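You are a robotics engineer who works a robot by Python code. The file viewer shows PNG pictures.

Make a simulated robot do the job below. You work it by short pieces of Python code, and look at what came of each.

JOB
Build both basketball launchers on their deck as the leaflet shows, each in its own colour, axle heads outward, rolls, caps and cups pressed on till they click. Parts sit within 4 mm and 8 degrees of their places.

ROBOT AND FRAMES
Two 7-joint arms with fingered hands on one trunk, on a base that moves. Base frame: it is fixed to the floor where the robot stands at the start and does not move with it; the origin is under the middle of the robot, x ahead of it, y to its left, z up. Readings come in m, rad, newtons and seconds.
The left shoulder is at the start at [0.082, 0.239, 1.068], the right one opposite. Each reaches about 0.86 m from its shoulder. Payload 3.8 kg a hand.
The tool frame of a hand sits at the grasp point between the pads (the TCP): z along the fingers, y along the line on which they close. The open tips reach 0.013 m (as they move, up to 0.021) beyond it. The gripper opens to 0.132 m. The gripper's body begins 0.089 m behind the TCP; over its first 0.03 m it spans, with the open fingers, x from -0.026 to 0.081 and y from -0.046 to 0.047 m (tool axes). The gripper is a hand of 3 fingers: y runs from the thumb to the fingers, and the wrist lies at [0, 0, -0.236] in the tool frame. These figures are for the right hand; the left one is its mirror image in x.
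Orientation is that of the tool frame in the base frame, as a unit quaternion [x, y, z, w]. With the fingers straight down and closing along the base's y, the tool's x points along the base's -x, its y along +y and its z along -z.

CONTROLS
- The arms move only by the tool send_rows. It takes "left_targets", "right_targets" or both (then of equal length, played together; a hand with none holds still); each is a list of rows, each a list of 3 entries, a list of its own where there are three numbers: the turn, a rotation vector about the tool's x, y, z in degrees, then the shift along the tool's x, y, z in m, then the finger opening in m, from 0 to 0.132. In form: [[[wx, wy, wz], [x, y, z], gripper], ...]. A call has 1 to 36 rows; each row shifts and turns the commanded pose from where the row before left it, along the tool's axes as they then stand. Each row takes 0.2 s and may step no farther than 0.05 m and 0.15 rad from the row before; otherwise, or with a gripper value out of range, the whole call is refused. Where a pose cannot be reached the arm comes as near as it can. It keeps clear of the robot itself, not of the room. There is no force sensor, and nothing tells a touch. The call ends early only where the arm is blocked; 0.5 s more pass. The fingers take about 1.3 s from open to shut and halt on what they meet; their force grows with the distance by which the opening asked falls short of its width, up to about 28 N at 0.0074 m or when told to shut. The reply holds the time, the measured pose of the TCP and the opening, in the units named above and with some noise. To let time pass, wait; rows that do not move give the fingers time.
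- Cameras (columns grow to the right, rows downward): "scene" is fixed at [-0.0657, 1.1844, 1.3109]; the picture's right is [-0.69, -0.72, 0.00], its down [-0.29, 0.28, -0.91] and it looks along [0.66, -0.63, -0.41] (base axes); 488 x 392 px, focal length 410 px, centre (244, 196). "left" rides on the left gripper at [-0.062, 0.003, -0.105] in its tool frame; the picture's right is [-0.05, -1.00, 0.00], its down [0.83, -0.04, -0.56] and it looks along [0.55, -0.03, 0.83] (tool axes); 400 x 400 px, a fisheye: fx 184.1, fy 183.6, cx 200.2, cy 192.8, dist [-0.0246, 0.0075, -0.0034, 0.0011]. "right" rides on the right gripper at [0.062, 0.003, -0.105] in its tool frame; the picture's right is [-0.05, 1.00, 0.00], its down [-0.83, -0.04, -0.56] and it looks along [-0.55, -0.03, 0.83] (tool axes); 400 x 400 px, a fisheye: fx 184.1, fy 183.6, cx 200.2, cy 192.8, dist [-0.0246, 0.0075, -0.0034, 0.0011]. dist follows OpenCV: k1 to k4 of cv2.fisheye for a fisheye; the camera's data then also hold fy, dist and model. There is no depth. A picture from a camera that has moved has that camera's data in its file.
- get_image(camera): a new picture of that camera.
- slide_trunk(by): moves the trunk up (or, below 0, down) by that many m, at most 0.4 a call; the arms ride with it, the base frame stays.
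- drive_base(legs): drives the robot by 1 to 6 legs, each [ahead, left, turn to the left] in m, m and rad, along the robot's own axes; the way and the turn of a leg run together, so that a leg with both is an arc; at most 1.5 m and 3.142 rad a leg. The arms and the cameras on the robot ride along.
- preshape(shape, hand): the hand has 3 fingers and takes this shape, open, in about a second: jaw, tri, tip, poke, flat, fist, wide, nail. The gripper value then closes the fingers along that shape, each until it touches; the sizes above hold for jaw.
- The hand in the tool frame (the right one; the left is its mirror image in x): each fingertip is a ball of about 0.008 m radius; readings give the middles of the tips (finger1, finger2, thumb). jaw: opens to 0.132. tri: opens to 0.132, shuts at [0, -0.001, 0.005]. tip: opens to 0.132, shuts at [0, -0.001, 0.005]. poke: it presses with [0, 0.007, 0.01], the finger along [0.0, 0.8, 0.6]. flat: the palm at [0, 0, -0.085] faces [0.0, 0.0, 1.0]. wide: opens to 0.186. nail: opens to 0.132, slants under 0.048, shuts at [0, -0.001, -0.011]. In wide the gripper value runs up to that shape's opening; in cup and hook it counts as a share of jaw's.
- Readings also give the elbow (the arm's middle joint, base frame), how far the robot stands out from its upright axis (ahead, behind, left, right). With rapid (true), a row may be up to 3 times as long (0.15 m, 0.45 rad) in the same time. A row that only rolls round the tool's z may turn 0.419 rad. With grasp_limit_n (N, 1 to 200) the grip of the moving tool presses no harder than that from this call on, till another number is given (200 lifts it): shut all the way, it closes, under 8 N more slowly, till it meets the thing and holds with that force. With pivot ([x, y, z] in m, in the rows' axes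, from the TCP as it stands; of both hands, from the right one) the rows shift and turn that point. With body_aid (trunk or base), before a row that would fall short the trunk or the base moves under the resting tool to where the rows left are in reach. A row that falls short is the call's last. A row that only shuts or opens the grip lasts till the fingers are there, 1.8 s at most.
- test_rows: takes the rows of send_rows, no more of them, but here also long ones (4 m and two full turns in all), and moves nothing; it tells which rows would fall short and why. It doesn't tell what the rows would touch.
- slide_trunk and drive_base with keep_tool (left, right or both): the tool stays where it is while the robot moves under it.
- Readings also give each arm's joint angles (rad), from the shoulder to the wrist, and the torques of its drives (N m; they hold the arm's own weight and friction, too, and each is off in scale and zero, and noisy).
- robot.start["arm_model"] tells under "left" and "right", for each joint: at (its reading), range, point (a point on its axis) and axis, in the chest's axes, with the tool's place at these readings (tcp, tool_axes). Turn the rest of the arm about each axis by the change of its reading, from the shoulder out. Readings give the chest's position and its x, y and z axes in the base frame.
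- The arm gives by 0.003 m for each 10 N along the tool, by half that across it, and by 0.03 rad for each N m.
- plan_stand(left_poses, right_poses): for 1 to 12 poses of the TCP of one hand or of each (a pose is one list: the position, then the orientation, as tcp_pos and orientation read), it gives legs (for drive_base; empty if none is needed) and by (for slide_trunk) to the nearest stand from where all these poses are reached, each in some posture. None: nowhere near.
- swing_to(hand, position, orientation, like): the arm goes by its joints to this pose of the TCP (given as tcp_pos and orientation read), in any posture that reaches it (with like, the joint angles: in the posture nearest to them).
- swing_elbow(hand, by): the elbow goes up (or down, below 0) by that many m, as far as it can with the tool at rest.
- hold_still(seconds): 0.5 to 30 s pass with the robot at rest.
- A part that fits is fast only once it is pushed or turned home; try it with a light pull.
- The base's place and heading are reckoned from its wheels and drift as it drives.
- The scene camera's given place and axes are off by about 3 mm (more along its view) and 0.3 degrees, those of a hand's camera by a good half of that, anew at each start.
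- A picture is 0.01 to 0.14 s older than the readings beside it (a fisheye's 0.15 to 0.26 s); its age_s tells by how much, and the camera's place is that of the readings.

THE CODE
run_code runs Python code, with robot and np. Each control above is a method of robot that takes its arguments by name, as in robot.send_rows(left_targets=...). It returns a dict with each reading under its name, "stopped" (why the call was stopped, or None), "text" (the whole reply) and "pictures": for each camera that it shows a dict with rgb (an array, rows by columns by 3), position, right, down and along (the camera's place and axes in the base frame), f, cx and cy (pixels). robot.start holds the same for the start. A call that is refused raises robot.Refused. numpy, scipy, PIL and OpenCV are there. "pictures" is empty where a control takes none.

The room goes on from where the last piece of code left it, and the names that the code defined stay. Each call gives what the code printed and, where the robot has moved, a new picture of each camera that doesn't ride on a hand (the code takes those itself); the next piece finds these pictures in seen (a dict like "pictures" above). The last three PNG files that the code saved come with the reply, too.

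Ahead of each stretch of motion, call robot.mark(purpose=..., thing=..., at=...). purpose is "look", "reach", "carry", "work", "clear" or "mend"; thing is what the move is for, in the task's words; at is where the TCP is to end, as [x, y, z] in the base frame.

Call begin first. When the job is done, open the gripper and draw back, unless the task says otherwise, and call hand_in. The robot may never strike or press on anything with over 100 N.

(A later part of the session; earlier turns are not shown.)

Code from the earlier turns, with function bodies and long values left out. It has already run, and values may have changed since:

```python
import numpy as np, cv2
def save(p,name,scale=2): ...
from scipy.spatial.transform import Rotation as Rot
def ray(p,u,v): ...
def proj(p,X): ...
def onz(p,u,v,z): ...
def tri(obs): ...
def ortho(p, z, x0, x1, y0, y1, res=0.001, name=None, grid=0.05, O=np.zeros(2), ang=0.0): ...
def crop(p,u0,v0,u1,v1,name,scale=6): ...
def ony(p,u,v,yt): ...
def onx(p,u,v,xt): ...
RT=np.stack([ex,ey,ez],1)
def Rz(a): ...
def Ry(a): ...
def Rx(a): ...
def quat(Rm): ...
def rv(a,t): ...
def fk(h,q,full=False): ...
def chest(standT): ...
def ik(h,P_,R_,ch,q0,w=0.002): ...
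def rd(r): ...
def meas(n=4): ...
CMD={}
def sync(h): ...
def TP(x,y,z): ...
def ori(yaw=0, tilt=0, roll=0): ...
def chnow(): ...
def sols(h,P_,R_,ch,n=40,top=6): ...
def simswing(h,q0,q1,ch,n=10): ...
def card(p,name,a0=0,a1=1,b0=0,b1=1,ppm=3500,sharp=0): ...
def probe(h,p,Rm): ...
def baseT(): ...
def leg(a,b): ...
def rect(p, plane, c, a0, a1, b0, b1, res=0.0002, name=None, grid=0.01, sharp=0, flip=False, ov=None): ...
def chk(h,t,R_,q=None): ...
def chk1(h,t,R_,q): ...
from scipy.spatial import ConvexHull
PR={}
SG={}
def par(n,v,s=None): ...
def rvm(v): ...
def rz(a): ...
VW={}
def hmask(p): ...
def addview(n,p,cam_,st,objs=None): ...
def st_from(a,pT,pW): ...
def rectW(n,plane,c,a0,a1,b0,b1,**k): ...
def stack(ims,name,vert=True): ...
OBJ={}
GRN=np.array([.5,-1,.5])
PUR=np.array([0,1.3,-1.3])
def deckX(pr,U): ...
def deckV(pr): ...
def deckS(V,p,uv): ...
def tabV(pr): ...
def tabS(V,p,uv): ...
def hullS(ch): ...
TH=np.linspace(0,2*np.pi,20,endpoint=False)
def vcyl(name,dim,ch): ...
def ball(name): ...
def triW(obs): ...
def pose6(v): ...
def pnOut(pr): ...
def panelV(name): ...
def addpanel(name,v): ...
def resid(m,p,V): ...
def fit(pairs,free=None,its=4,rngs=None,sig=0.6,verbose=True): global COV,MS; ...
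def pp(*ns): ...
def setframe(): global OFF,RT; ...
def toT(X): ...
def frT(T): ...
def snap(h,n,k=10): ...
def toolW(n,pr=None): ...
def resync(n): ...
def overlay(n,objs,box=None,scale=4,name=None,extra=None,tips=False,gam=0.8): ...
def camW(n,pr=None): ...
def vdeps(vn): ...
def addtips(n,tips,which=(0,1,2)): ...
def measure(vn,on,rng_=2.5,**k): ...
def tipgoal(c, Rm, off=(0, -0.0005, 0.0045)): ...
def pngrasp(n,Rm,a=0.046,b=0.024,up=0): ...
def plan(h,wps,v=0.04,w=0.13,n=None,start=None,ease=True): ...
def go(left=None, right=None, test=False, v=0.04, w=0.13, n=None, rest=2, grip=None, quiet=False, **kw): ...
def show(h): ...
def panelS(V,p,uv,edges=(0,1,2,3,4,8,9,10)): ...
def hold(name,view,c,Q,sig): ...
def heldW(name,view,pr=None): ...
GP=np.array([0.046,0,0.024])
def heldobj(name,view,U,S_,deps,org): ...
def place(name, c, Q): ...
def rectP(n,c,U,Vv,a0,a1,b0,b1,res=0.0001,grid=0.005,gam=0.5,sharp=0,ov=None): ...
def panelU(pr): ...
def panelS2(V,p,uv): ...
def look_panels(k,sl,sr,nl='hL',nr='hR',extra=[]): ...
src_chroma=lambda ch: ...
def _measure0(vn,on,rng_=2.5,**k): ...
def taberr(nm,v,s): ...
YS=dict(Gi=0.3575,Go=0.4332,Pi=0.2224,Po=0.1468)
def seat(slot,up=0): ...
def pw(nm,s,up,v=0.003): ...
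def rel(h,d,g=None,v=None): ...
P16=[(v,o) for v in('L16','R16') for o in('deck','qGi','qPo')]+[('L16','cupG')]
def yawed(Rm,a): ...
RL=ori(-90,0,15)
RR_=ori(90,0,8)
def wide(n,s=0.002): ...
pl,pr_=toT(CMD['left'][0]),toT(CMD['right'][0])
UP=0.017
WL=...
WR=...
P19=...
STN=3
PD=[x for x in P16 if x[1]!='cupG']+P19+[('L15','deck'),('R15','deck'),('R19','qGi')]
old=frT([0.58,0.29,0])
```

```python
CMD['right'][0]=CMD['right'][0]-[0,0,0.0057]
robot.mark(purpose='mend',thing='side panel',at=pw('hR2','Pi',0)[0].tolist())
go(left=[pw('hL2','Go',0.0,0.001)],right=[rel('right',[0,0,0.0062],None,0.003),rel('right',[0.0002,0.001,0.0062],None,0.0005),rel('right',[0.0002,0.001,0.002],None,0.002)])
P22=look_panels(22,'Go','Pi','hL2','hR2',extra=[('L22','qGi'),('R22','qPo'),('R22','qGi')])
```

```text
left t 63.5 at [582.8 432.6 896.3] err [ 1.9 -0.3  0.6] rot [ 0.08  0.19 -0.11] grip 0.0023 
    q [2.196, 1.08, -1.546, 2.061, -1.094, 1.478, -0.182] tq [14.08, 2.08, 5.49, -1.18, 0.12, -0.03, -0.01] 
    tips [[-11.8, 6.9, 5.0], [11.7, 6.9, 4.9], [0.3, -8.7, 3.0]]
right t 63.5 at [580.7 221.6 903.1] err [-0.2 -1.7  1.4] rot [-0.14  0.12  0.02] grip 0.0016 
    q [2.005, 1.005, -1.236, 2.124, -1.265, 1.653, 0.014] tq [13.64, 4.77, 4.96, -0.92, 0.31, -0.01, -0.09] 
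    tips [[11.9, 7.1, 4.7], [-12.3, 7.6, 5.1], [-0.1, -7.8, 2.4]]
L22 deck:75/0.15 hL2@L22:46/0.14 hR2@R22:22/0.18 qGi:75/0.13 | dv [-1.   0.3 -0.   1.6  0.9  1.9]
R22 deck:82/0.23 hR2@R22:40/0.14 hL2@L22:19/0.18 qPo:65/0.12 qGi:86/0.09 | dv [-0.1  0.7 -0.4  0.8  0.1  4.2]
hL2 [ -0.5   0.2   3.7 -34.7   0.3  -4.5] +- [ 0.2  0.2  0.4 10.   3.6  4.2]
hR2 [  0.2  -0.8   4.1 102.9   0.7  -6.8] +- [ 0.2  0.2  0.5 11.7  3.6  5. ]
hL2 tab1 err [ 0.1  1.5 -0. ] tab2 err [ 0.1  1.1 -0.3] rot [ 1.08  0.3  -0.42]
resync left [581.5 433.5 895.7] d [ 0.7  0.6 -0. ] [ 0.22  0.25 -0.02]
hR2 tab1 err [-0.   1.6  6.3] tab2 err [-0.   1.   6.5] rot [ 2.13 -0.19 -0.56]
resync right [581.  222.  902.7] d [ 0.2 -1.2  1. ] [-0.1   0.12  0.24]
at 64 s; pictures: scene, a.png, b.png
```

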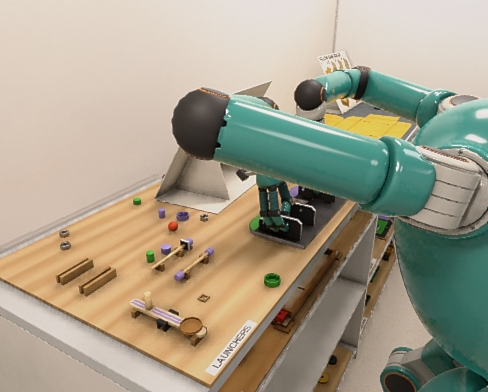

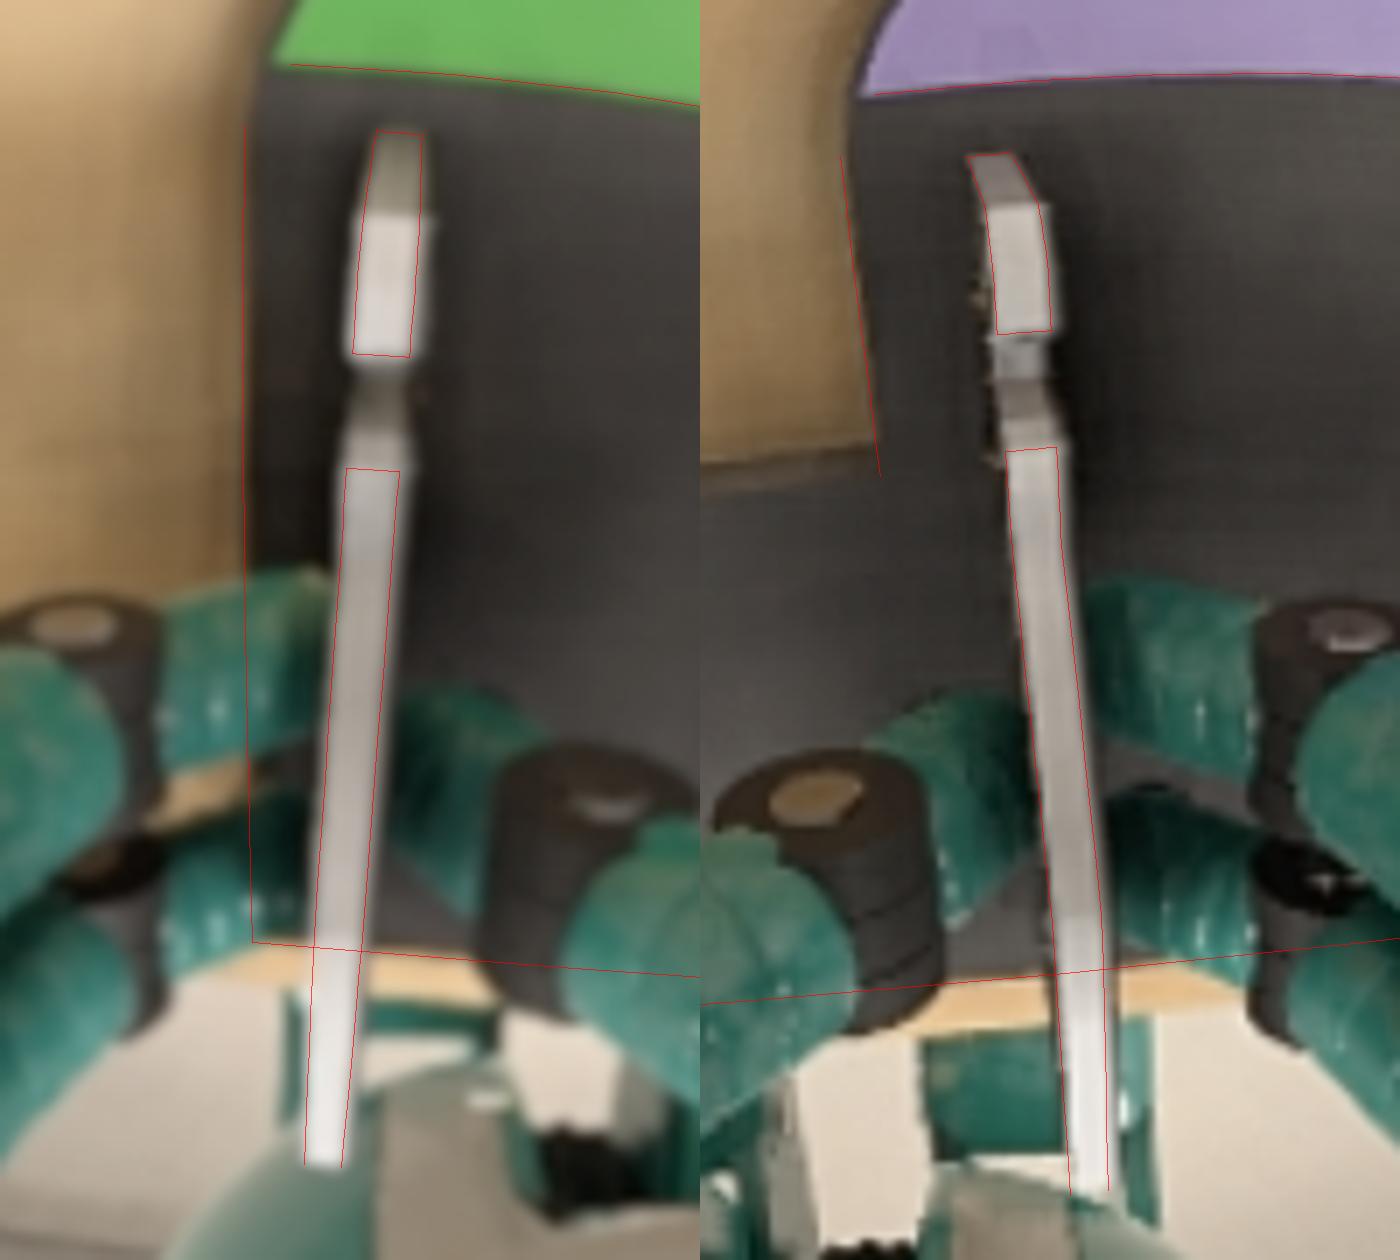

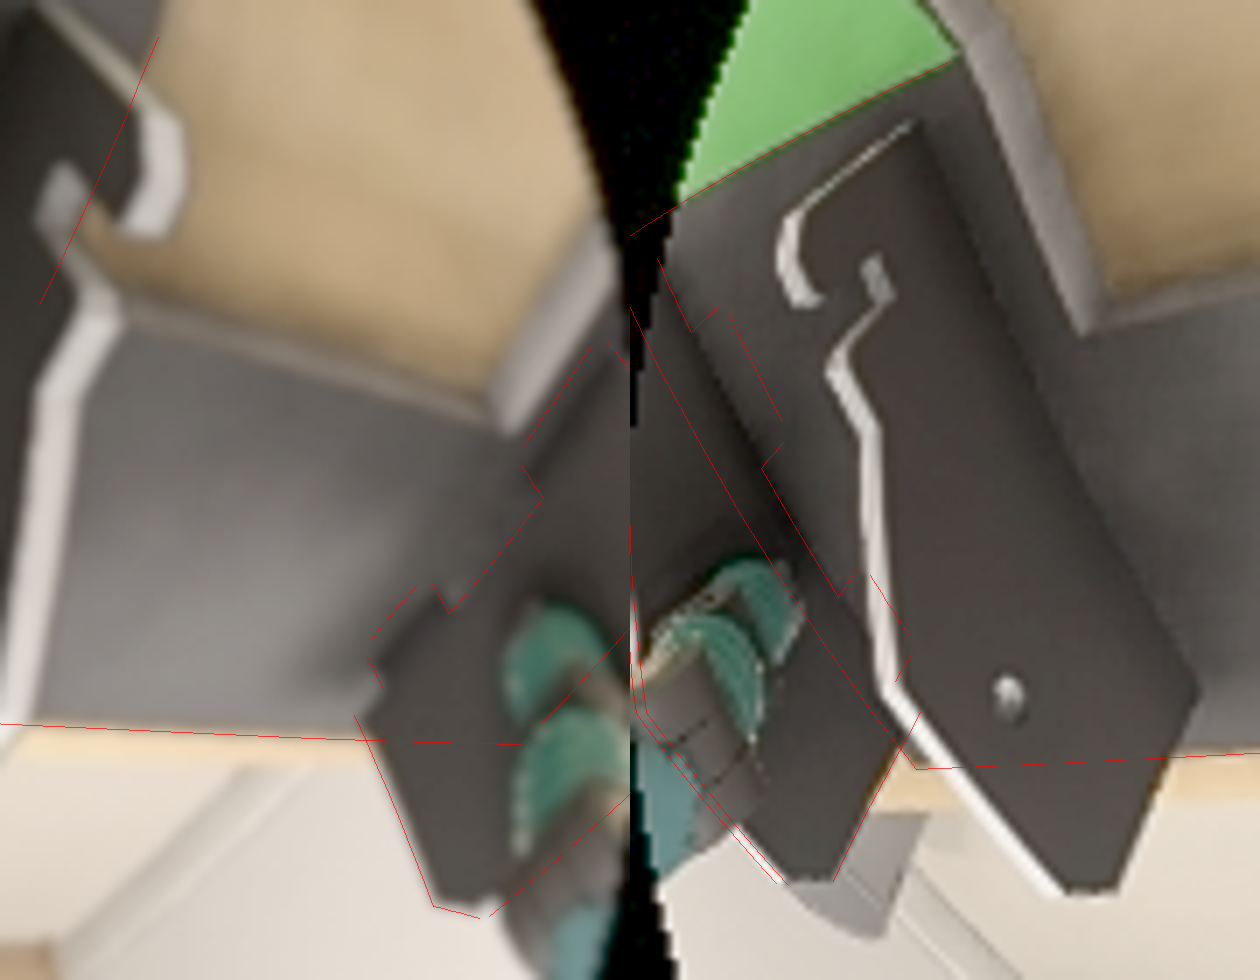

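```python
robot.mark(purpose='work',thing='side panels',at=pw('hR2','Pi',0)[0].tolist())
go(left=[rel('left',[0,0,-0.0022],None,0.001)],right=[rel('right',[0,0.0003,-0.0085],None,0.002)],rest=1)
robot.mark(purpose='clear',thing='side panels',at=(CMD['left'][0]+[0,0,0.06]).tolist())
go(left=[rel('left',[0,0,0.002])],right=[rel('right',[0,0,0.0022])],n=1,grip={'left':0.025,'right':0.025},rest=0,quiet=True)
go(left=[rel('left',[0,0,0.06])],right=[rel('right',[0,0,0.06])],v=0.025)
NST=3
def newstance(views,sig=(0.01,0.004,0.004)):
    global STN,NST
    NST+=1;par('st%d'%NST,PR['st%d'%STN],sig);STN=NST
    for n in views: VW[n]['st']=STN
snap('left','L23');snap('right','R23');newstance(['L23','R23'])
for n,s in(('qGo','Go'),('qPi','Pi')): addpanel(n,np.r_[seat(s),0,0,0]);SG[n][1][:]=[0.001,0.001,0.001,0.1,0.005,0.02]
P23=[('L23',o) for o in('deck','qGi','qGo','qPi')]+[('R23',o) for o in('deck','qGi','qGo','qPi','qPo')]
fit(P23,free=lambda n:n in('qGi','qPo','qGo','qPi','v_L23','v_R23','st4'),its=4,rngs=[4,3,2,1.5]);pp('qGo','qGi','qPi','qPo','st3','st4')
old=frT([0.58,0.29,0]);setframe();print('deck shift',toT(old)-[0.58,0.29,0])
Q4=['qGi','qPo','qGo','qPi']
overlay('L23',['deck']+Q4,(0,0,400,310),3,'a.png');overlay('R23',['deck']+Q4,(0,0,400,310),3,'b.png');
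```

```text
left t 65.0 at [582.9 432.7 895.9] err [ 1.4 -0.8  2.4] rot [-0.14 -0.06 -0.09] grip 0.0024 
    q [2.194, 1.08, -1.546, 2.059, -1.096, 1.478, -0.183] tq [12.83, 2.61, 4.62, -1.92, -0.28, -0.08, -0.01] 
    tips [[-11.8, 6.9, 5.0], [11.7, 6.9, 4.9], [0.3, -8.7, 3.0]]
right t 65.0 at [581.2 221.7 898.2] err [ 0.2 -0.6  4. ] rot [-0.05 -0.13 -0.24] grip 0.0016 
    q [1.993, 0.998, -1.243, 2.124, -1.283, 1.644, 0.016] tq [11.44, 2.53, 3.04, -0.15, -0.08, -0.29, -0.08] 
    tips [[11.9, 7.1, 4.7], [-12.3, 7.6, 5.1], [-0.1, -7.8, 2.4]]
left t 67.6 at [581.  433.  955.5] err [-0.5 -0.5  0. ] rot [-0.17 -0.28 -0.09] grip 0.026 
    q [2.299, 1.107, -1.508, 2.025, -0.976, 1.564, -0.201] tq [13.42, 1.46, 5.59, -2.22, 0.22, 0.1, -0.03] 
    tips [[-12.3, 20.1, 5.2], [12.5, 20.5, 5.6], [0.1, -21.0, 3.7]]
right t 67.6 at [581.5 221.1 956.5] err [ 0.4 -1.2  0.1] rot [ 0.07 -0.02 -0.23] grip 0.026 
    q [2.08, 1.014, -1.176, 2.077, -1.155, 1.724, 0.005] tq [13.48, 3.29, 4.95, -1.33, 0.14, 0.02, -0.05] 
    tips [[12.2, 20.0, 4.8], [-12.4, 19.9, 4.6], [-0.4, -21.0, 4.3]]
L23 deck:109/0.15 qGi:69/0.13 qGo:69/0.15 qPi:51/0.31 | dv [ 0.6 -0.5  0.2 -0.7 -0.5  1. ]
R23 deck:113/0.14 qGi:69/0.16 qGo:56/0.10 qPi:67/0.17 qPo:50/0.10 | dv [-0.5  0.4 -0.6 -0.1 -0.1  0.1]
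qGo [534.8 433.7 868.4   3.5  -0.   -2.2] +- [ 0.4  0.7  0.5 12.6  4.3  4.7]
qGi [534.9 357.9 868.3  -3.9   0.    6.9] +- [0.3 0.5 0.4 9.3 3.8 3.7]
qPi [534.4 222.5 868.   -7.5   0.3   2.1] +- [ 0.4  0.7  0.5 13.2  4.5  4.9]
qPo [534.4 147.  868.1  -5.   -0.4   1.5] +- [ 0.5  0.9  0.9 16.9  4.8  7.2]
st3 [287.   -1.8  -8.5] +- 
st4 [279.8   0.6 -12. ] +- [1.4 0.7 1. ]
deck shift [0.0002 0.0007 0.    ]
at 68 s; pictures: scene, a.png, b.png
```

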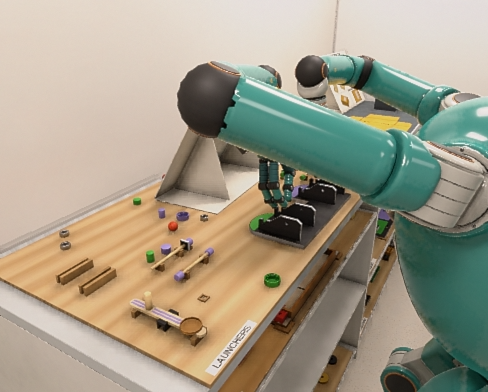

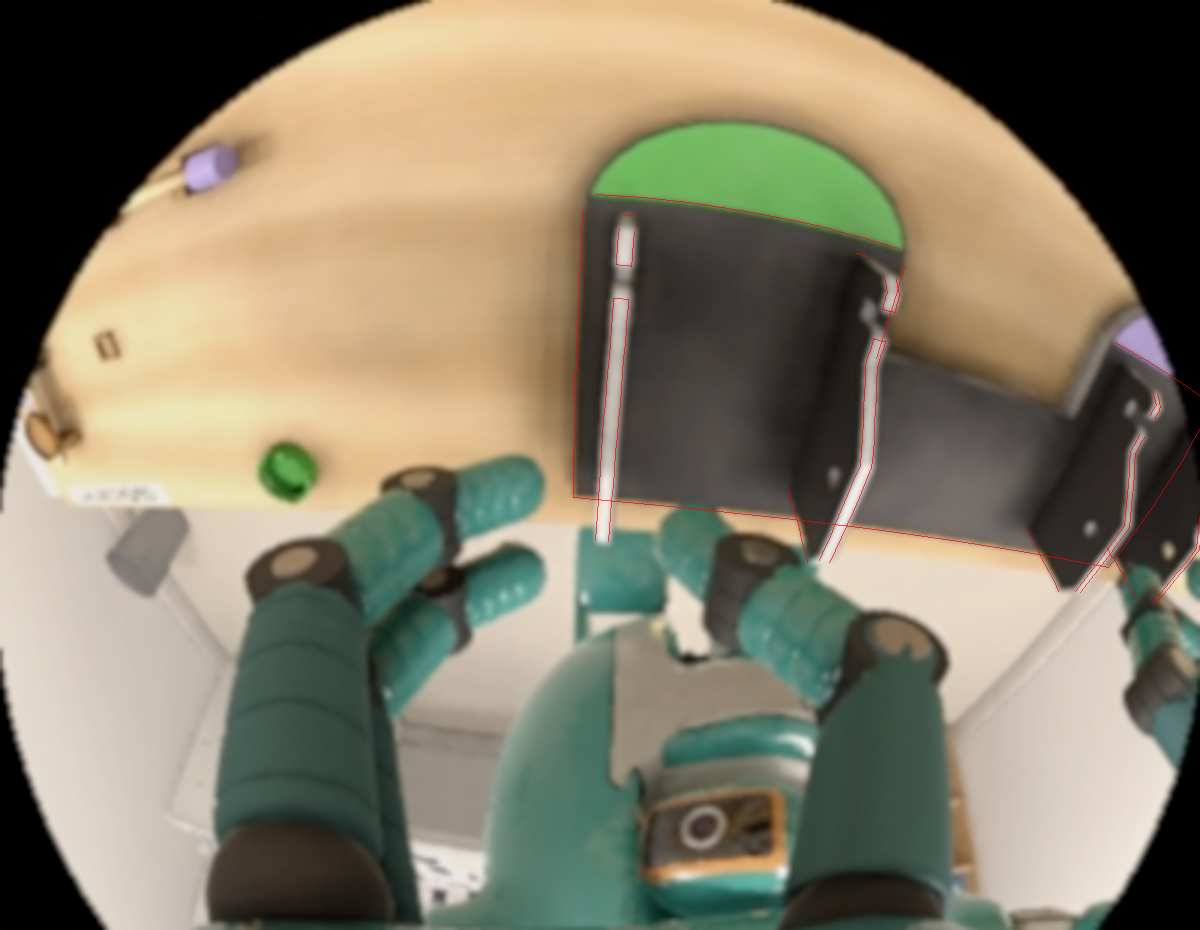

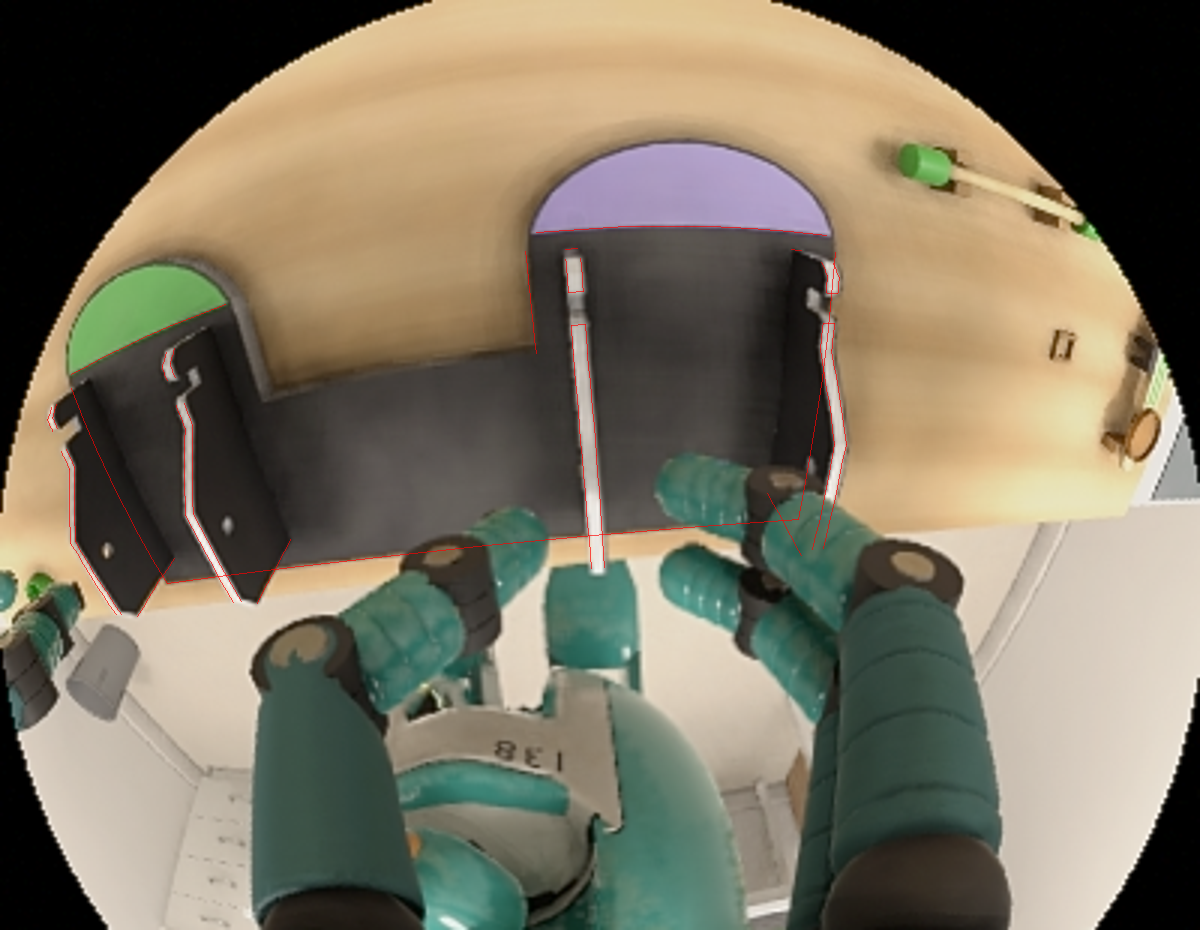

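```python
TS=2;DS=4
def use(s):
    global STN
    STN=s;setframe()
def alias(n,st,suffix='t',s=0.0004):
    m=n+suffix;addview(m,VW[n]['p'],VW[n]['cam'],st);par('v_'+m,PR['v_'+n],[s]*3+[0.001]*3);return m
def cylU(y0,y1,r_):
    C=np.stack([np.cos(TH),0*TH,np.sin(TH)],1)*r_
    return np.vstack([C+[0,y0,0],C+[0,y1,0],[[0,(y0+y1)/2,0]]])
def multiS(parts):
    # parts: list of (first, count, channel, sides_only)
    def f(V,p,uv):
        out=[]
        for o,n,ch,side in parts:
            h=ConvexHull(uv[o:o+n-1]).vertices
            for i in range(len(h)):
                a,b=h[i],h[(i+1)%len(h)]
                if side==1 and (a<20)==(b<20): continue
                if side==2 and a>=20 and b>=20: continue
                if side==3 and a<20 and b<20: continue
                out.append((o+a,o+b,o+n-1,ch))
        return out
    f.chroma=True
    return f
DOW=np.array([0.4,-1.0,-0.4])
par('cb',[0.0405,0.0575,0.007,0.0025],0.003)
def barU(pr):
    g,e,r_,d=pr['cb'];return np.vstack([cylU(-e,-g,r_),cylU(g,e,r_),cylU(-0.022,0.022,d)])
def barS(ch): return multiS([(0,41,ch,0),(41,41,ch,0),(82,41,DOW,1)])
def freeobj(name,U,S_,deps):
    def V(pr):
        c,Q=pose6(pr[name]);return U(pr)@Q.T+c
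    OBJ[name]=([name]+deps,V,S_)
use(TS)
for n in('R16','R23','L23'): alias(n,TS)
print(triW([('R6',860,318,3),('R7',581,617,3),('R16t',985,186,3)]),triW([('R6',965,217,3),('R12',1030,155,4),('R16t',731,137,3)]))
print(triW([('L5',690,742,3),('R5',1020,425,3),('L1',128,288,2)]),triW([('L5',806,764,3),('R5',910,415,3),('L1',197,254,2),('L23t',210,166,3)]))
print('heads',triW([('R6',1021,290,3),('R5',226,543,3),('R1',530,298,2)]),triW([('L1',184,191,2),('S0',567/3,725/3,1)]))
print('tips',triW([('R6',912,403,3),('R1',410,333,2)]),triW([('L5',715,678,3),('L8',843,150,3),('S0',455/3,805/3,1)]))
```

```text
(array([0.6729, 0.0021, 0.8765]), [array([-0. ,  0.5]), array([-0.1,  0.3]), array([-0.5,  0.5])]) (array([0.6726, 0.0988, 0.8762]), [array([0.1, 0.3]), array([0.2, 0.4]), array([-0.3,  0.1])])
(array([0.6735, 0.6696, 0.8758]), [array([-0.7,  0.8]), array([-0.2,  0.1]), array([ 0.1, -0.9])]) (array([0.6729, 0.5724, 0.8761]), [array([-0.7,  0.6]), array([-0.6,  0.1]), array([ 0.3, -0.7]), array([-0.9,  0. ])])
heads (array([0.7318, 0.108 , 0.874 ]), [array([-0.1, -0.2]), array([-0., -0.]), array([0. , 0.2])]) (array([0.7306, 0.5649, 0.8751]), [array([0.4, 0.3]), array([-0.4, -0.2])])
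tips (array([ 0.7313, -0.0032,  0.8774]), [array([-0.2, -0.4]), array([-0.1,  0.4])]) (array([0.7309, 0.6767, 0.8748]), [array([-0.9, -0.4]), array([-0. , -0.8]), array([ 0.3, -0.6])])
at 68 s; pictures: none, as the robot has not moved
```

```python
par('barG',[0.6728,0.0505,0.876,0,0,0],[0.01]*3+[0.02,1e-4,0.03]);freeobj('barG',barU,barS(GRN),['cb'])
par('barP',[0.673,0.621,0.876,0,0,0],[0.01]*3+[0.02,1e-4,0.03]);freeobj('barP',barU,barS(PUR),['cb'])
# axle frame: y along the axle, origin at the washer's inner face, head at +y
par('ax',[0.099,0.004,0.018,0.007,0.0095],0.003)  # dowel length, washer thickness, head end, head radius, washer half side
def axU(pr):
    Ld,tw,he,r_,hw=pr['ax'];d=pr['cb'][3]
    return np.vstack([cylU(tw,he,r_),cylU(-Ld,-0.015,d)])
def axS(ch):
    def f(V,p,uv):
        out=[s for s in multiS([(0,41,ch,3)])(V,p,uv)]+multiS([(41,41,DOW,2)])(V,p,uv)
        return out
    f.chroma=True;return f
par('axG',[0.7315,0.096,0.8755,0,0,0],[0.01]*3+[0.02,1e-4,0.03]);freeobj('axG',axU,axS(GRN),['ax','cb'])
par('axP',[0.731,0.577,0.8755,0,0,np.pi],[0.01]*3+[0.02,1e-4,0.03]);freeobj('axP',axU,axS(PUR),['ax','cb'])
PB=[(v,'barG') for v in('R6','R12','R13','R16t','R23t','R7','R1')]+[(v,'barP') for v in('L5','R5','L1','S0','L23t','L8')]+[(v,'axG') for v in('R6','R7','R1','R5')]+[(v,'axP') for v in('L5','L1','S0','L8','L10')]
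fit(PB,free=lambda n:n in('barG','barP','cb','axG','axP','ax'),its=4,rngs=[3,2,2,1.5]);pp('barG','barP','cb','axG','axP','ax')
stack([overlay('R6',['barG','axG'],(270,55,360,145),7),overlay('R12',['barG'],(235,10,365,100),7)],'a.png',False)
stack([overlay('L5',['barP','axP'],(215,200,305,270),8),overlay('S0',['barP','axP'],(140,230,230,300),8)],'b.png',False)
ims=[]
for v,o in(('R20','qGi'),('R23','qGi'),('R23','qGo'),('L23','qPi')):
    c,Q=pose6(PR[o]);s=np.sign((camW(v)['position']-c)@Q[:,1])
    ims.append(rectP(v,c+s*0.002*Q[:,1],Q[:,0],Q[:,2],0.015,0.11,0.01,0.052,ov=[pnOut(PR)[0]],gam=0.7))
stack(ims,'c.png')
```

```text
R6 barG:64/0.28 axG:56/0.17 | dv [ 0.1  1.3 -0.8  0.6  0.1  0.4]
R12 barG:69/0.22 | dv [-0.1 -0.3 -0.6 -1.  -0.2 -1.3]
R13 barG:71/0.24 | dv [ 0.4  0.1  0.1 -0.2 -0.2  0.1]
R16t barG:82/0.18 | dv [-0.  -0.  -0.1 -0.2 -0.3  0.1]
R23t barG:44/0.17 | dv [-0.5  0.4 -0.6 -0.1 -0.1  0.1]
R7 barG:54/0.26 axG:47/0.18 | dv [ 1.5 -0.7 -0.1  3.   3.2  0.6]
R1 barG:72/0.15 axG:64/0.16 | dv [ 0.6  0.2  0.4 -0.9 -0.2 -0.1]
L5 barP:56/0.29 axP:46/0.27 | dv [ 0.4 -1.7 -1.3 -0.2 -1.1  0.4]
R5 barP:54/0.13 axG:38/0.18 | dv [ 0.2 -1.   0.2 -0.6 -0.7  0.5]
L1 barP:52/0.23 axP:51/0.19 | dv [-0.1  0.2  0.9  0.8  0.2  1.3]
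S0 barP:58/0.19 axP:49/0.17 | dv [-0. -0. -0.  0.  0. -0.]
L23t barP:16/0.45 | dv [ 0.6 -0.5  0.2 -0.7 -0.5  1. ]
L8 barP:26/0.35 axP:32/0.28 | dv [ 1.4 -0.1  0.4  0.4 -1.  -0.1]
L10 axP:36/0.54 | dv [-0.7  0.3  0.3  0.6  1.4 -0.1]
barG [673.1  50.9 874.8   4.7  -0.    0. ] +- [0.1 0.1 0.2 4.9 0.1 1.9]
barP [672.9 621.6 874.3  -4.4   0.   -6.8] +- [0.1 0.2 0.2 4.7 0.1 3.2]
cb [41.4 54.5  6.7  2.5] +- [0.1 0.1 0.1 0.1]
axG [731.8  95.3 874.7  -5.1   0.   -0.4] +- [0.3 2.1 0.5 7.4 0.1 4.8]
axP [ 732.   577.7  874.3  -10.6   -0.  3144.3] +- [0.3 2.  0.4 5.3 0.1 3.8]
ax [99.2  4.  18.   7.6  9.5] +- [2.  3.  2.  0.3 3. ]
at 68 s; pictures: a.png, b.png, c.png
```

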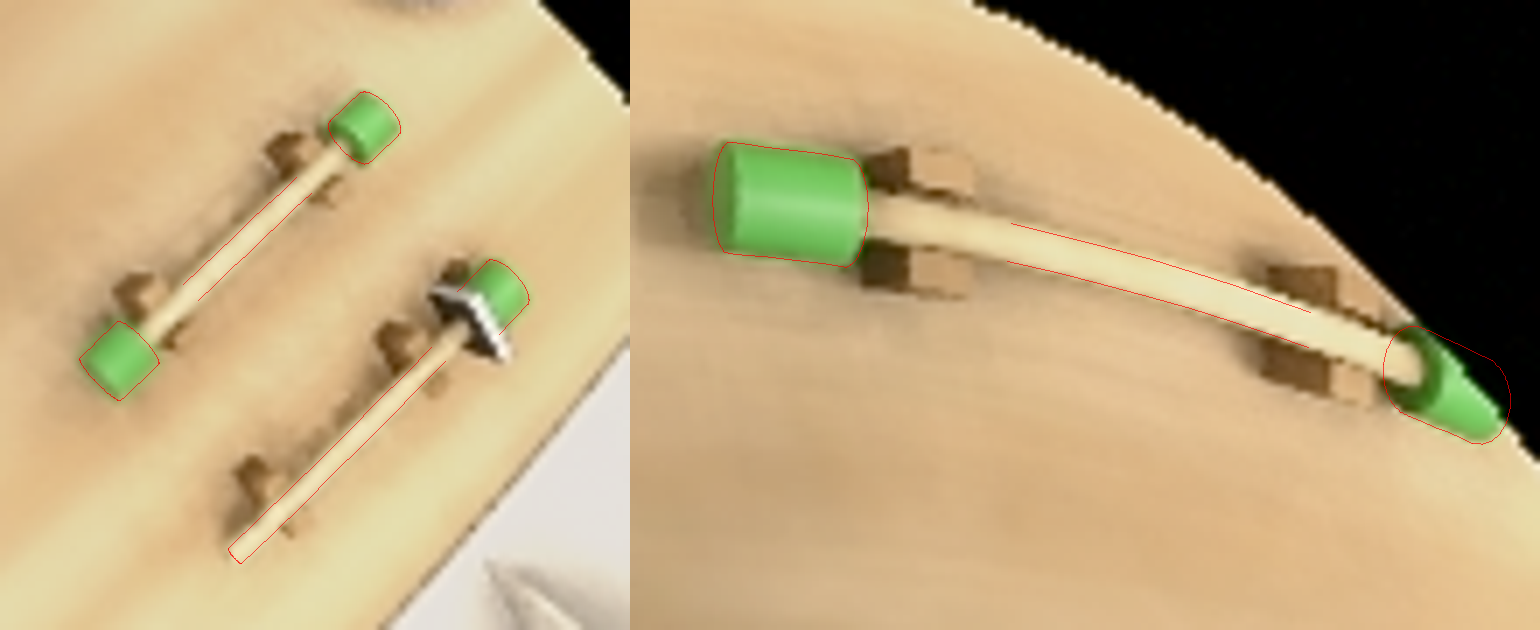

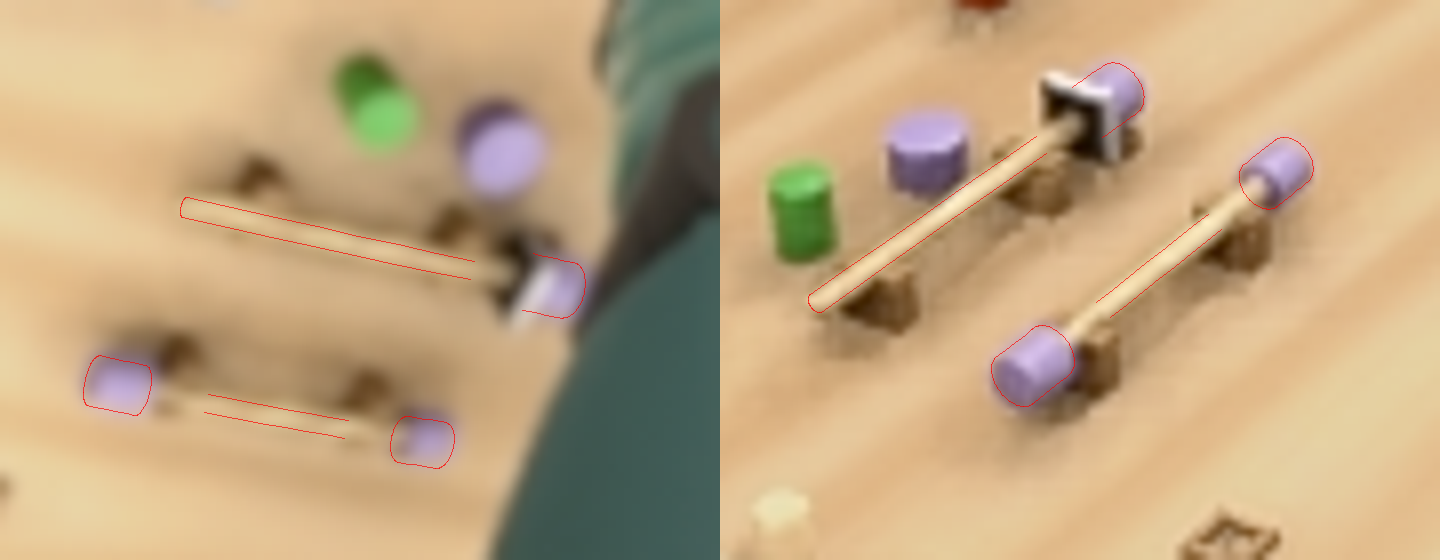

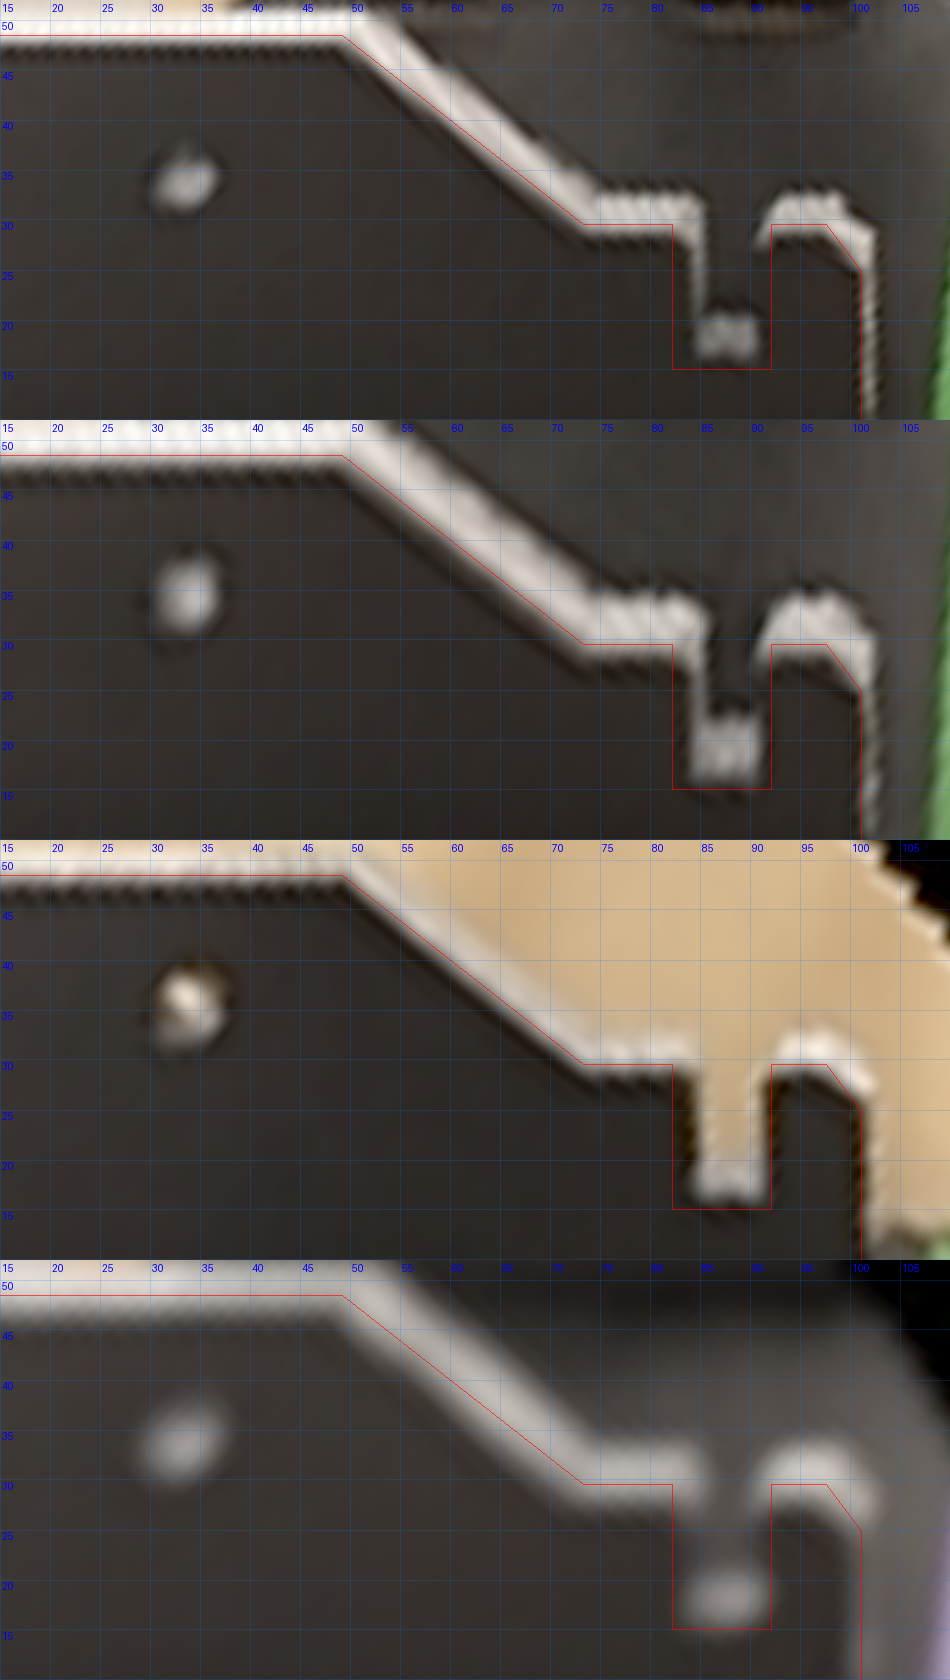

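```python
use(DS);resync('L23');resync('R23');use(TS)
RLb=ori(-90);RRb=ori(270)
def bargrasp(n,Rm,up=0): return tipgoal(PR[n][:3]+[0,0,up],Rm,(0,-0.0007,0.004))
WL=[(bargrasp('barP',RLb,0.055),RLb,0.025),(bargrasp('barP',RLb,0.003),RLb,0.025,0.02)]
WR=[(bargrasp('barG',RRb,0.055),RRb,0.025),(bargrasp('barG',RRb,0.003),RRb,0.025,0.02)]
def inobj(n,o,off=(0,-0.0007,0.004)):
    tp,Rm=toolW(n);c,Q=pose6(PR[o]);print(n,'pinch point minus',o,np.round((tp+Rm@off-c)*1000,1),'obj rot',np.round(np.degrees(PR[o][3:]),2))
if go(left=WL,right=WR,test=True):
    robot.mark(purpose='reach',thing='crossbars',at=WL[-1][0].tolist())
    go(left=WL,right=WR)
    snap('left','L24');snap('right','R24')
    P24=[('L24',o) for o in('barP','axP','cupG','tab')]+[('R24',o) for o in('barG','axG','tab')]
    fit(P24,free=lambda n:n in('v_L24','v_R24'),its=3,rngs=[3,2,2],verbose=False)
    fit(PB+P24,free=lambda n:n in('v_L24','v_R24','barG','barP','cb','axG','axP','ax'),its=2,rngs=[2,1.5],verbose=False);pp('barG','barP','cb','axG','axP','ax','v_L24','v_R24')
    inobj('L24','barP');inobj('R24','barG')
    overlay('L24',['barP','axP'],(0,0,400,310),3,'a.png',tips=True);overlay('R24',['barG','axG'],(0,0,400,310),3,'b.png',tips=True)
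```

```text
resync left [580.5 432.8 956. ] d [-0.2 -1.3  0.5] [-0.25 -0.3  -0.06]
resync right [581.6 222.8 955.6] d [-0.1 -0.2 -0.7] [ 0.06 -0.04 -0.22]
19 rows: ['every row is in reach']
left t 71.5 at [673.9 622.8 880.5] err [ 0.3  1.2 -0.8] rot [0.   0.   0.16] grip 0.0262 
    q [1.904, 1.593, -1.393, 2.019, -1.389, 1.443, -2.276] tq [10.72, 4.09, 6.0, -0.96, 0.04, -0.08, 0.01] 
    tips [[-12.3, 20.1, 5.2], [12.5, 20.5, 5.6], [0.1, -21.0, 3.7]]
right t 71.5 at [675.2  51.2 882.7] err [1.4 0.2 0.9] rot [-0.07  0.09  0.  ] grip 0.026 
    q [1.653, 1.428, -1.019, 2.009, -1.468, 1.614, -2.166] tq [11.48, 6.95, 5.23, -0.05, 0.11, -0.2, -0.13] 
    tips [[12.2, 20.0, 4.8], [-12.4, 19.9, 4.6], [-0.4, -21.0, 4.3]]
barG [673.   50.9 874.9   3.5  -0.   -0.7] +- [0.1 0.1 0.2 4.1 0.1 1.5]
barP [672.9 621.7 874.4  -3.9   0.   -4.4] +- [0.1 0.1 0.2 4.1 0.1 2. ]
cb [41.3 54.6  6.7  2.5] +- [0.1 0.1 0.1 0. ]
axG [732.3  95.5 874.2  -9.2   0.   -5.9] +- [0.3 2.  0.5 7.3 0.1 4.2]
axP [ 731.9  577.3  874.1  -13.5   -0.  3142.2] +- [0.2 2.  0.3 4.5 0.1 2.8]
ax [99.4  4.  18.3  7.7  9.5] +- [2.  3.  2.  0.1 3. ]
v_L24 [-1.2  1.   0.6  2.   1.1 -0.1] +- [0.2 0.2 0.2 1.  1.  1.1]
v_R24 [ 0.1 -0.6 -0.2 -1.1 -0.6  0.1] +- [0.2 0.2 0.3 1.1 0.9 1.2]
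L24 pinch point minus barP [-0.6  2.5  2.7] obj rot [-0.22  0.   -0.25]
R24 pinch point minus barG [ 0.7 -0.1  4.3] obj rot [ 0.2  -0.   -0.04]
at 72 s; pictures: scene, a.png, b.png
```

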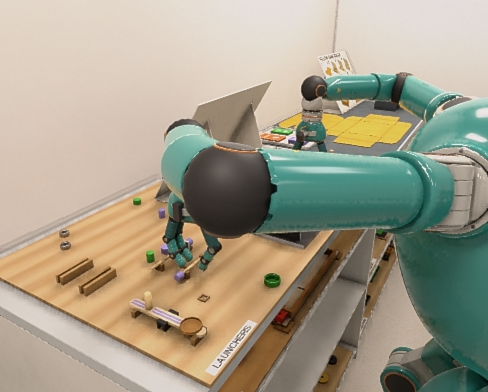

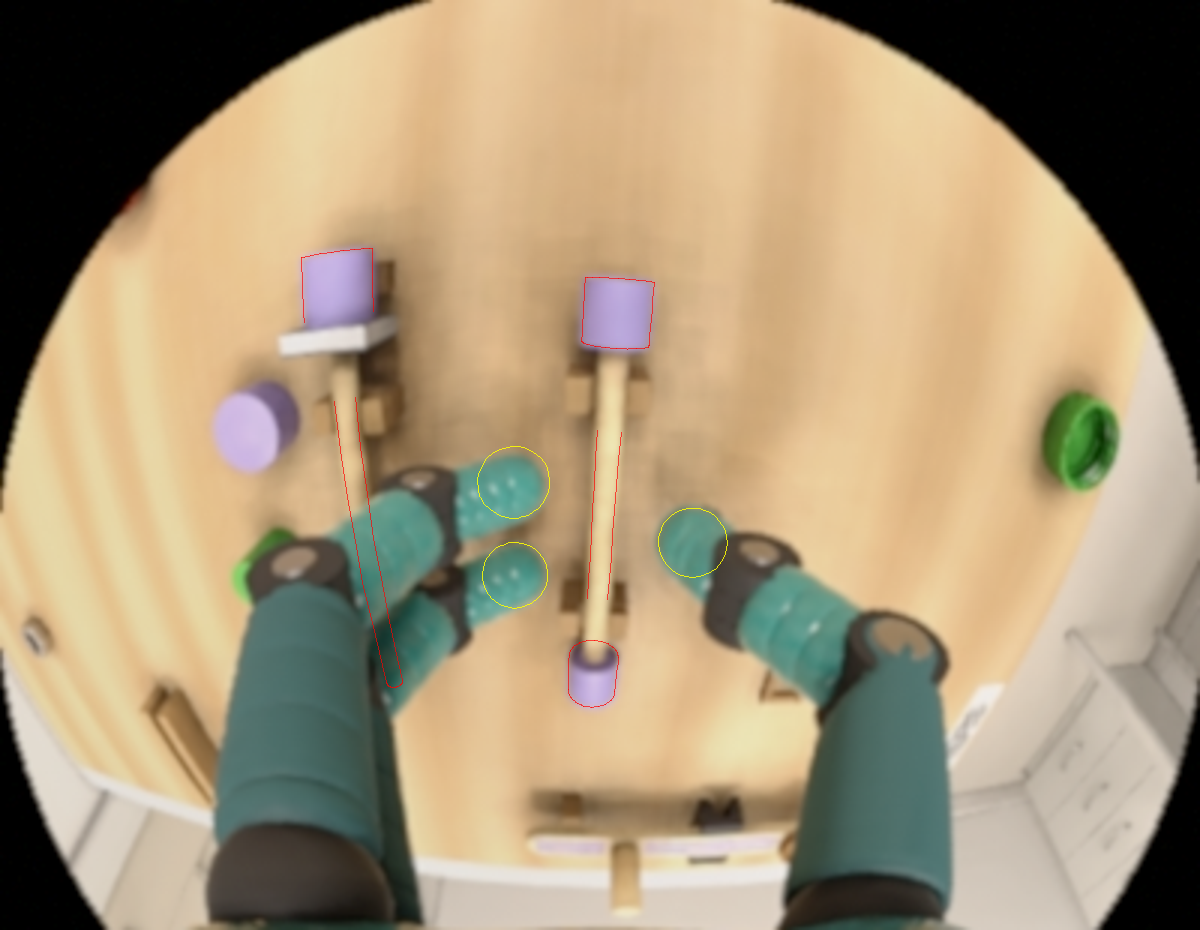

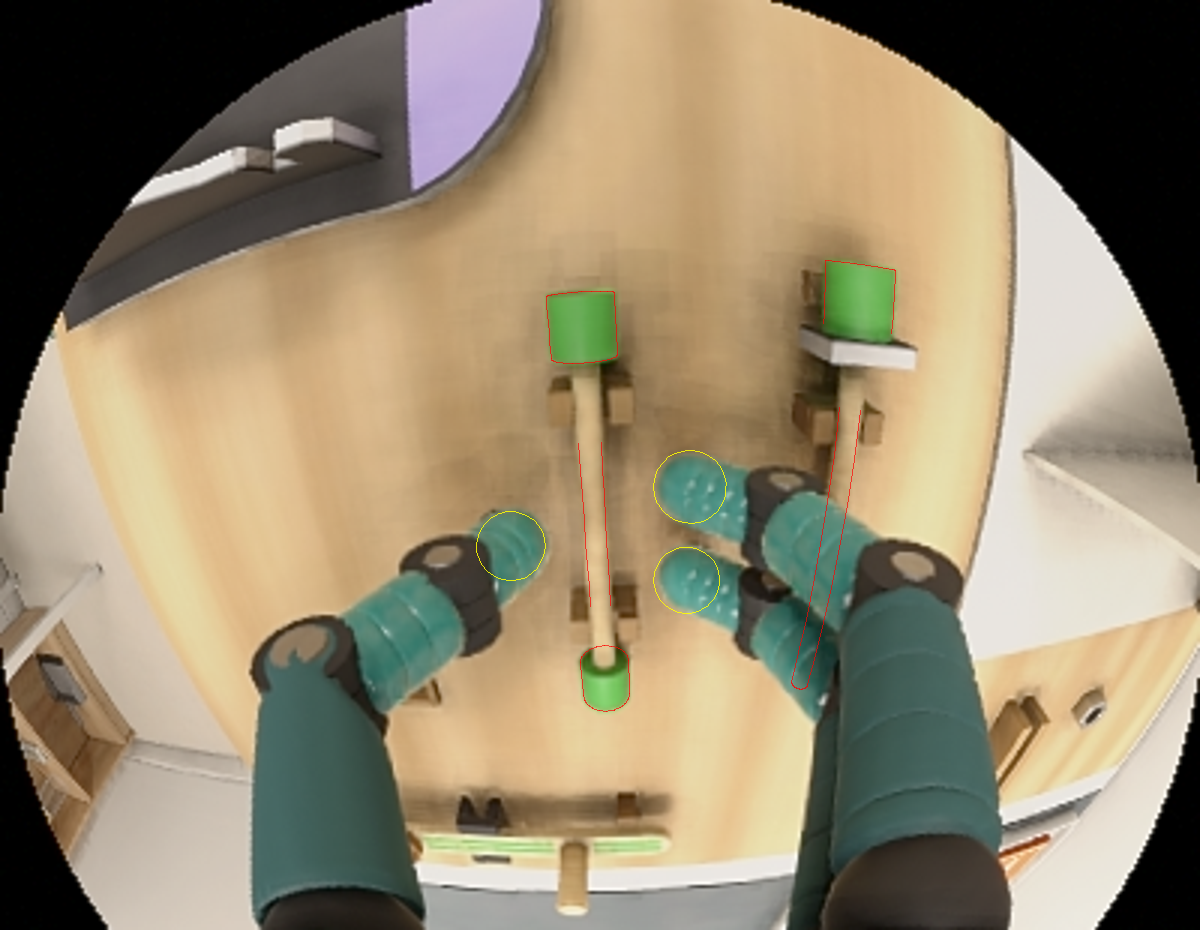

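```python
resync('L24');resync('R24')
go(left=[(bargrasp('barP',RLb),RLb,None)],right=[(bargrasp('barG',RRb),RRb,None)],n=2,grip={'left':0,'right':0},grasp_limit_n=12)
snap('left','L25');snap('right','R25')
Z3=np.zeros(3)
for nm,v,o in(('hbP','L25','barP'),('hbG','R25','barG')):
    c,Q=pose6(PR[o]);hold(nm,v,c,Q,[0.002,0.002,0.001,0.03,1e-4,0.03])
P25=[('L25',heldobj('hbP','L25',barU,barS(PUR),['cb'],Z3)),('R25',heldobj('hbG','R25',barU,barS(GRN),['cb'],Z3)),('L25','axP'),('R25','axG')]
fit(P25,free=lambda n:n in('hbP','hbG','v_L25','v_R25'),its=3,rngs=[3,2,1.5]);pp('hbP','hbG')
resync('L25');resync('R25')
YC=dict(G=(YS['Gi']+YS['Go'])/2,P=(YS['Pi']+YS['Po'])/2)
def notch(col,up=0): return np.array([0.5347+0.0872,YC[col],0.8682+0.0188+up])
ok=all(abs(PR[n][2]-0.004)<0.003 for n in('hbP','hbG'))
use(DS)
WR=[rel('right',[0,0,0.025],None,0.015),rel('right',[-0.01,0.03,0.068]),place('hbG',notch('G',0.052)+[0.003,-0.02,0],np.eye(3))+(None,),place('hbG',notch('G',0.018),np.eye(3))+(None,0.015)]
WL=[rel('left',[0,0,0.025],None,0.015),rel('left',[0,0.02,0.065])]
if ok and go(left=WL,right=WR,test=True):
    robot.mark(purpose='carry',thing='green crossbar',at=WR[-1][0].tolist())
    go(left=WL,right=WR)
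    snap('right','R26');snap('left','L26')
    o=heldobj('hbG','R26',barU,barS(GRN),['cb'],Z3)
    P26=[('R26',x) for x in('deck','qGi','qGo','qPi',o)]
    fit(P26,free=lambda n:n in('hbG','v_R26'),its=3,rngs=[3,2,1.5]);pp('hbG')
    c,Q=heldW('hbG','R26');print('err',np.round((c-notch('G'))*1000,1),np.round(np.degrees(Rot.from_matrix(Q).as_rotvec()),2))
    overlay('R26',['deck',o]+Q4,(0,0,400,310),3,'a.png');save(VW['L26']['p'],'l.png')
```

```text
resync left [673.1 624.2 881. ] d [-0.5  2.6 -0.3] [0.11 0.1  0.11]
resync right [674.4  50.9 883.2] d [ 0.6 -0.1  1.4] [-0.24  0.01  0.04]
left t 74.1 at [674.  621.9 877.5] err [ 0.4  0.2 -0.9] rot [0.   0.   0.16] grip 0.0043 
    q [1.897, 1.585, -1.395, 2.019, -1.396, 1.438, -2.267] tq [11.01, 3.48, 6.04, -1.23, 0.06, -0.05, -0.01] 
    tips [[-11.8, 9.2, 3.9], [12.5, 8.8, 5.4], [0.3, -8.8, 2.0]]
right t 74.1 at [673.9  50.6 879. ] err [ 0.1 -0.3  0.1] rot [0.21 0.3  0.  ] grip 0.0011 
    q [1.639, 1.429, -1.019, 2.011, -1.47, 1.6, -2.169] tq [11.14, 6.27, 5.25, -0.55, -0.04, -0.1, -0.1] 
    tips [[12.9, 8.8, 5.8], [-11.0, 9.4, 5.1], [-0.9, -8.4, 3.9]]
L25 hbP@L25:74/0.30 axP:51/0.23 | dv [ 0.1  0.3 -0.2  0.1 -0.   0.1]
R25 hbG@R25:69/0.23 axG:51/0.25 | dv [-0.3 -0.5 -0.3 -0.4  0.3 -0.1]
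hbP [ 0.2  0.5  1.3 -9.9  0.   4.9] +- [0.2 0.1 0.5 8.5 0.1 2.3]
hbG [ 0.3  0.6  2.9  2.2  0.  20. ] +- [0.2 0.1 0.5 8.1 0.1 2.2]
resync left [674.  621.6 877.2] d [ 0.4 -0.  -1.1] [0.03 0.07 0.17]
resync right [672.9  50.7 878.2] d [-0.8 -0.2 -0.7] [0.22 0.31 0.  ]
17 rows: ['every row is in reach']
left t 77.6 at [671.6 643.8 944. ] err [ 0.4 -0.6  1.8] rot [-0.03 -0.07 -0.01] grip 0.0036 
    q [2.028, 1.644, -1.358, 1.962, -1.288, 1.587, -2.346] tq [9.96, 2.66, 5.87, -1.38, 0.05, -0.09, -0.04] 
    tips [[-11.9, 8.5, 4.6], [12.5, 8.8, 5.4], [0.3, -8.8, 2.0]]
right t 77.6 at [620.6 395.6 908.3] err [-0.8  0.4  0.4] rot [-0.05 -0.1   0.27] grip 0.0 
    q [2.087, 0.496, -1.201, 1.703, -1.471, 1.676, -1.457] tq [15.56, 4.53, 5.48, 0.34, 0.08, -0.23, -0.08] 
    tips [[12.0, 4.3, 2.8], [-12.4, 5.2, 3.1], [0.2, -3.3, 2.1]]
R26 deck:43/0.20 qGi:30/0.10 qGo:113/0.16 qPi:54/0.30 | dv [-0.2  0.1  0.   0.  -0.6  0.2]
hbG [ 0.3  0.6  2.9  2.2  0.  20. ] +- 
err [-0.7  1.1 18.6] [-0.16 -0.13  0.3 ]
at 78 s; pictures: scene, a.png, l.png
```

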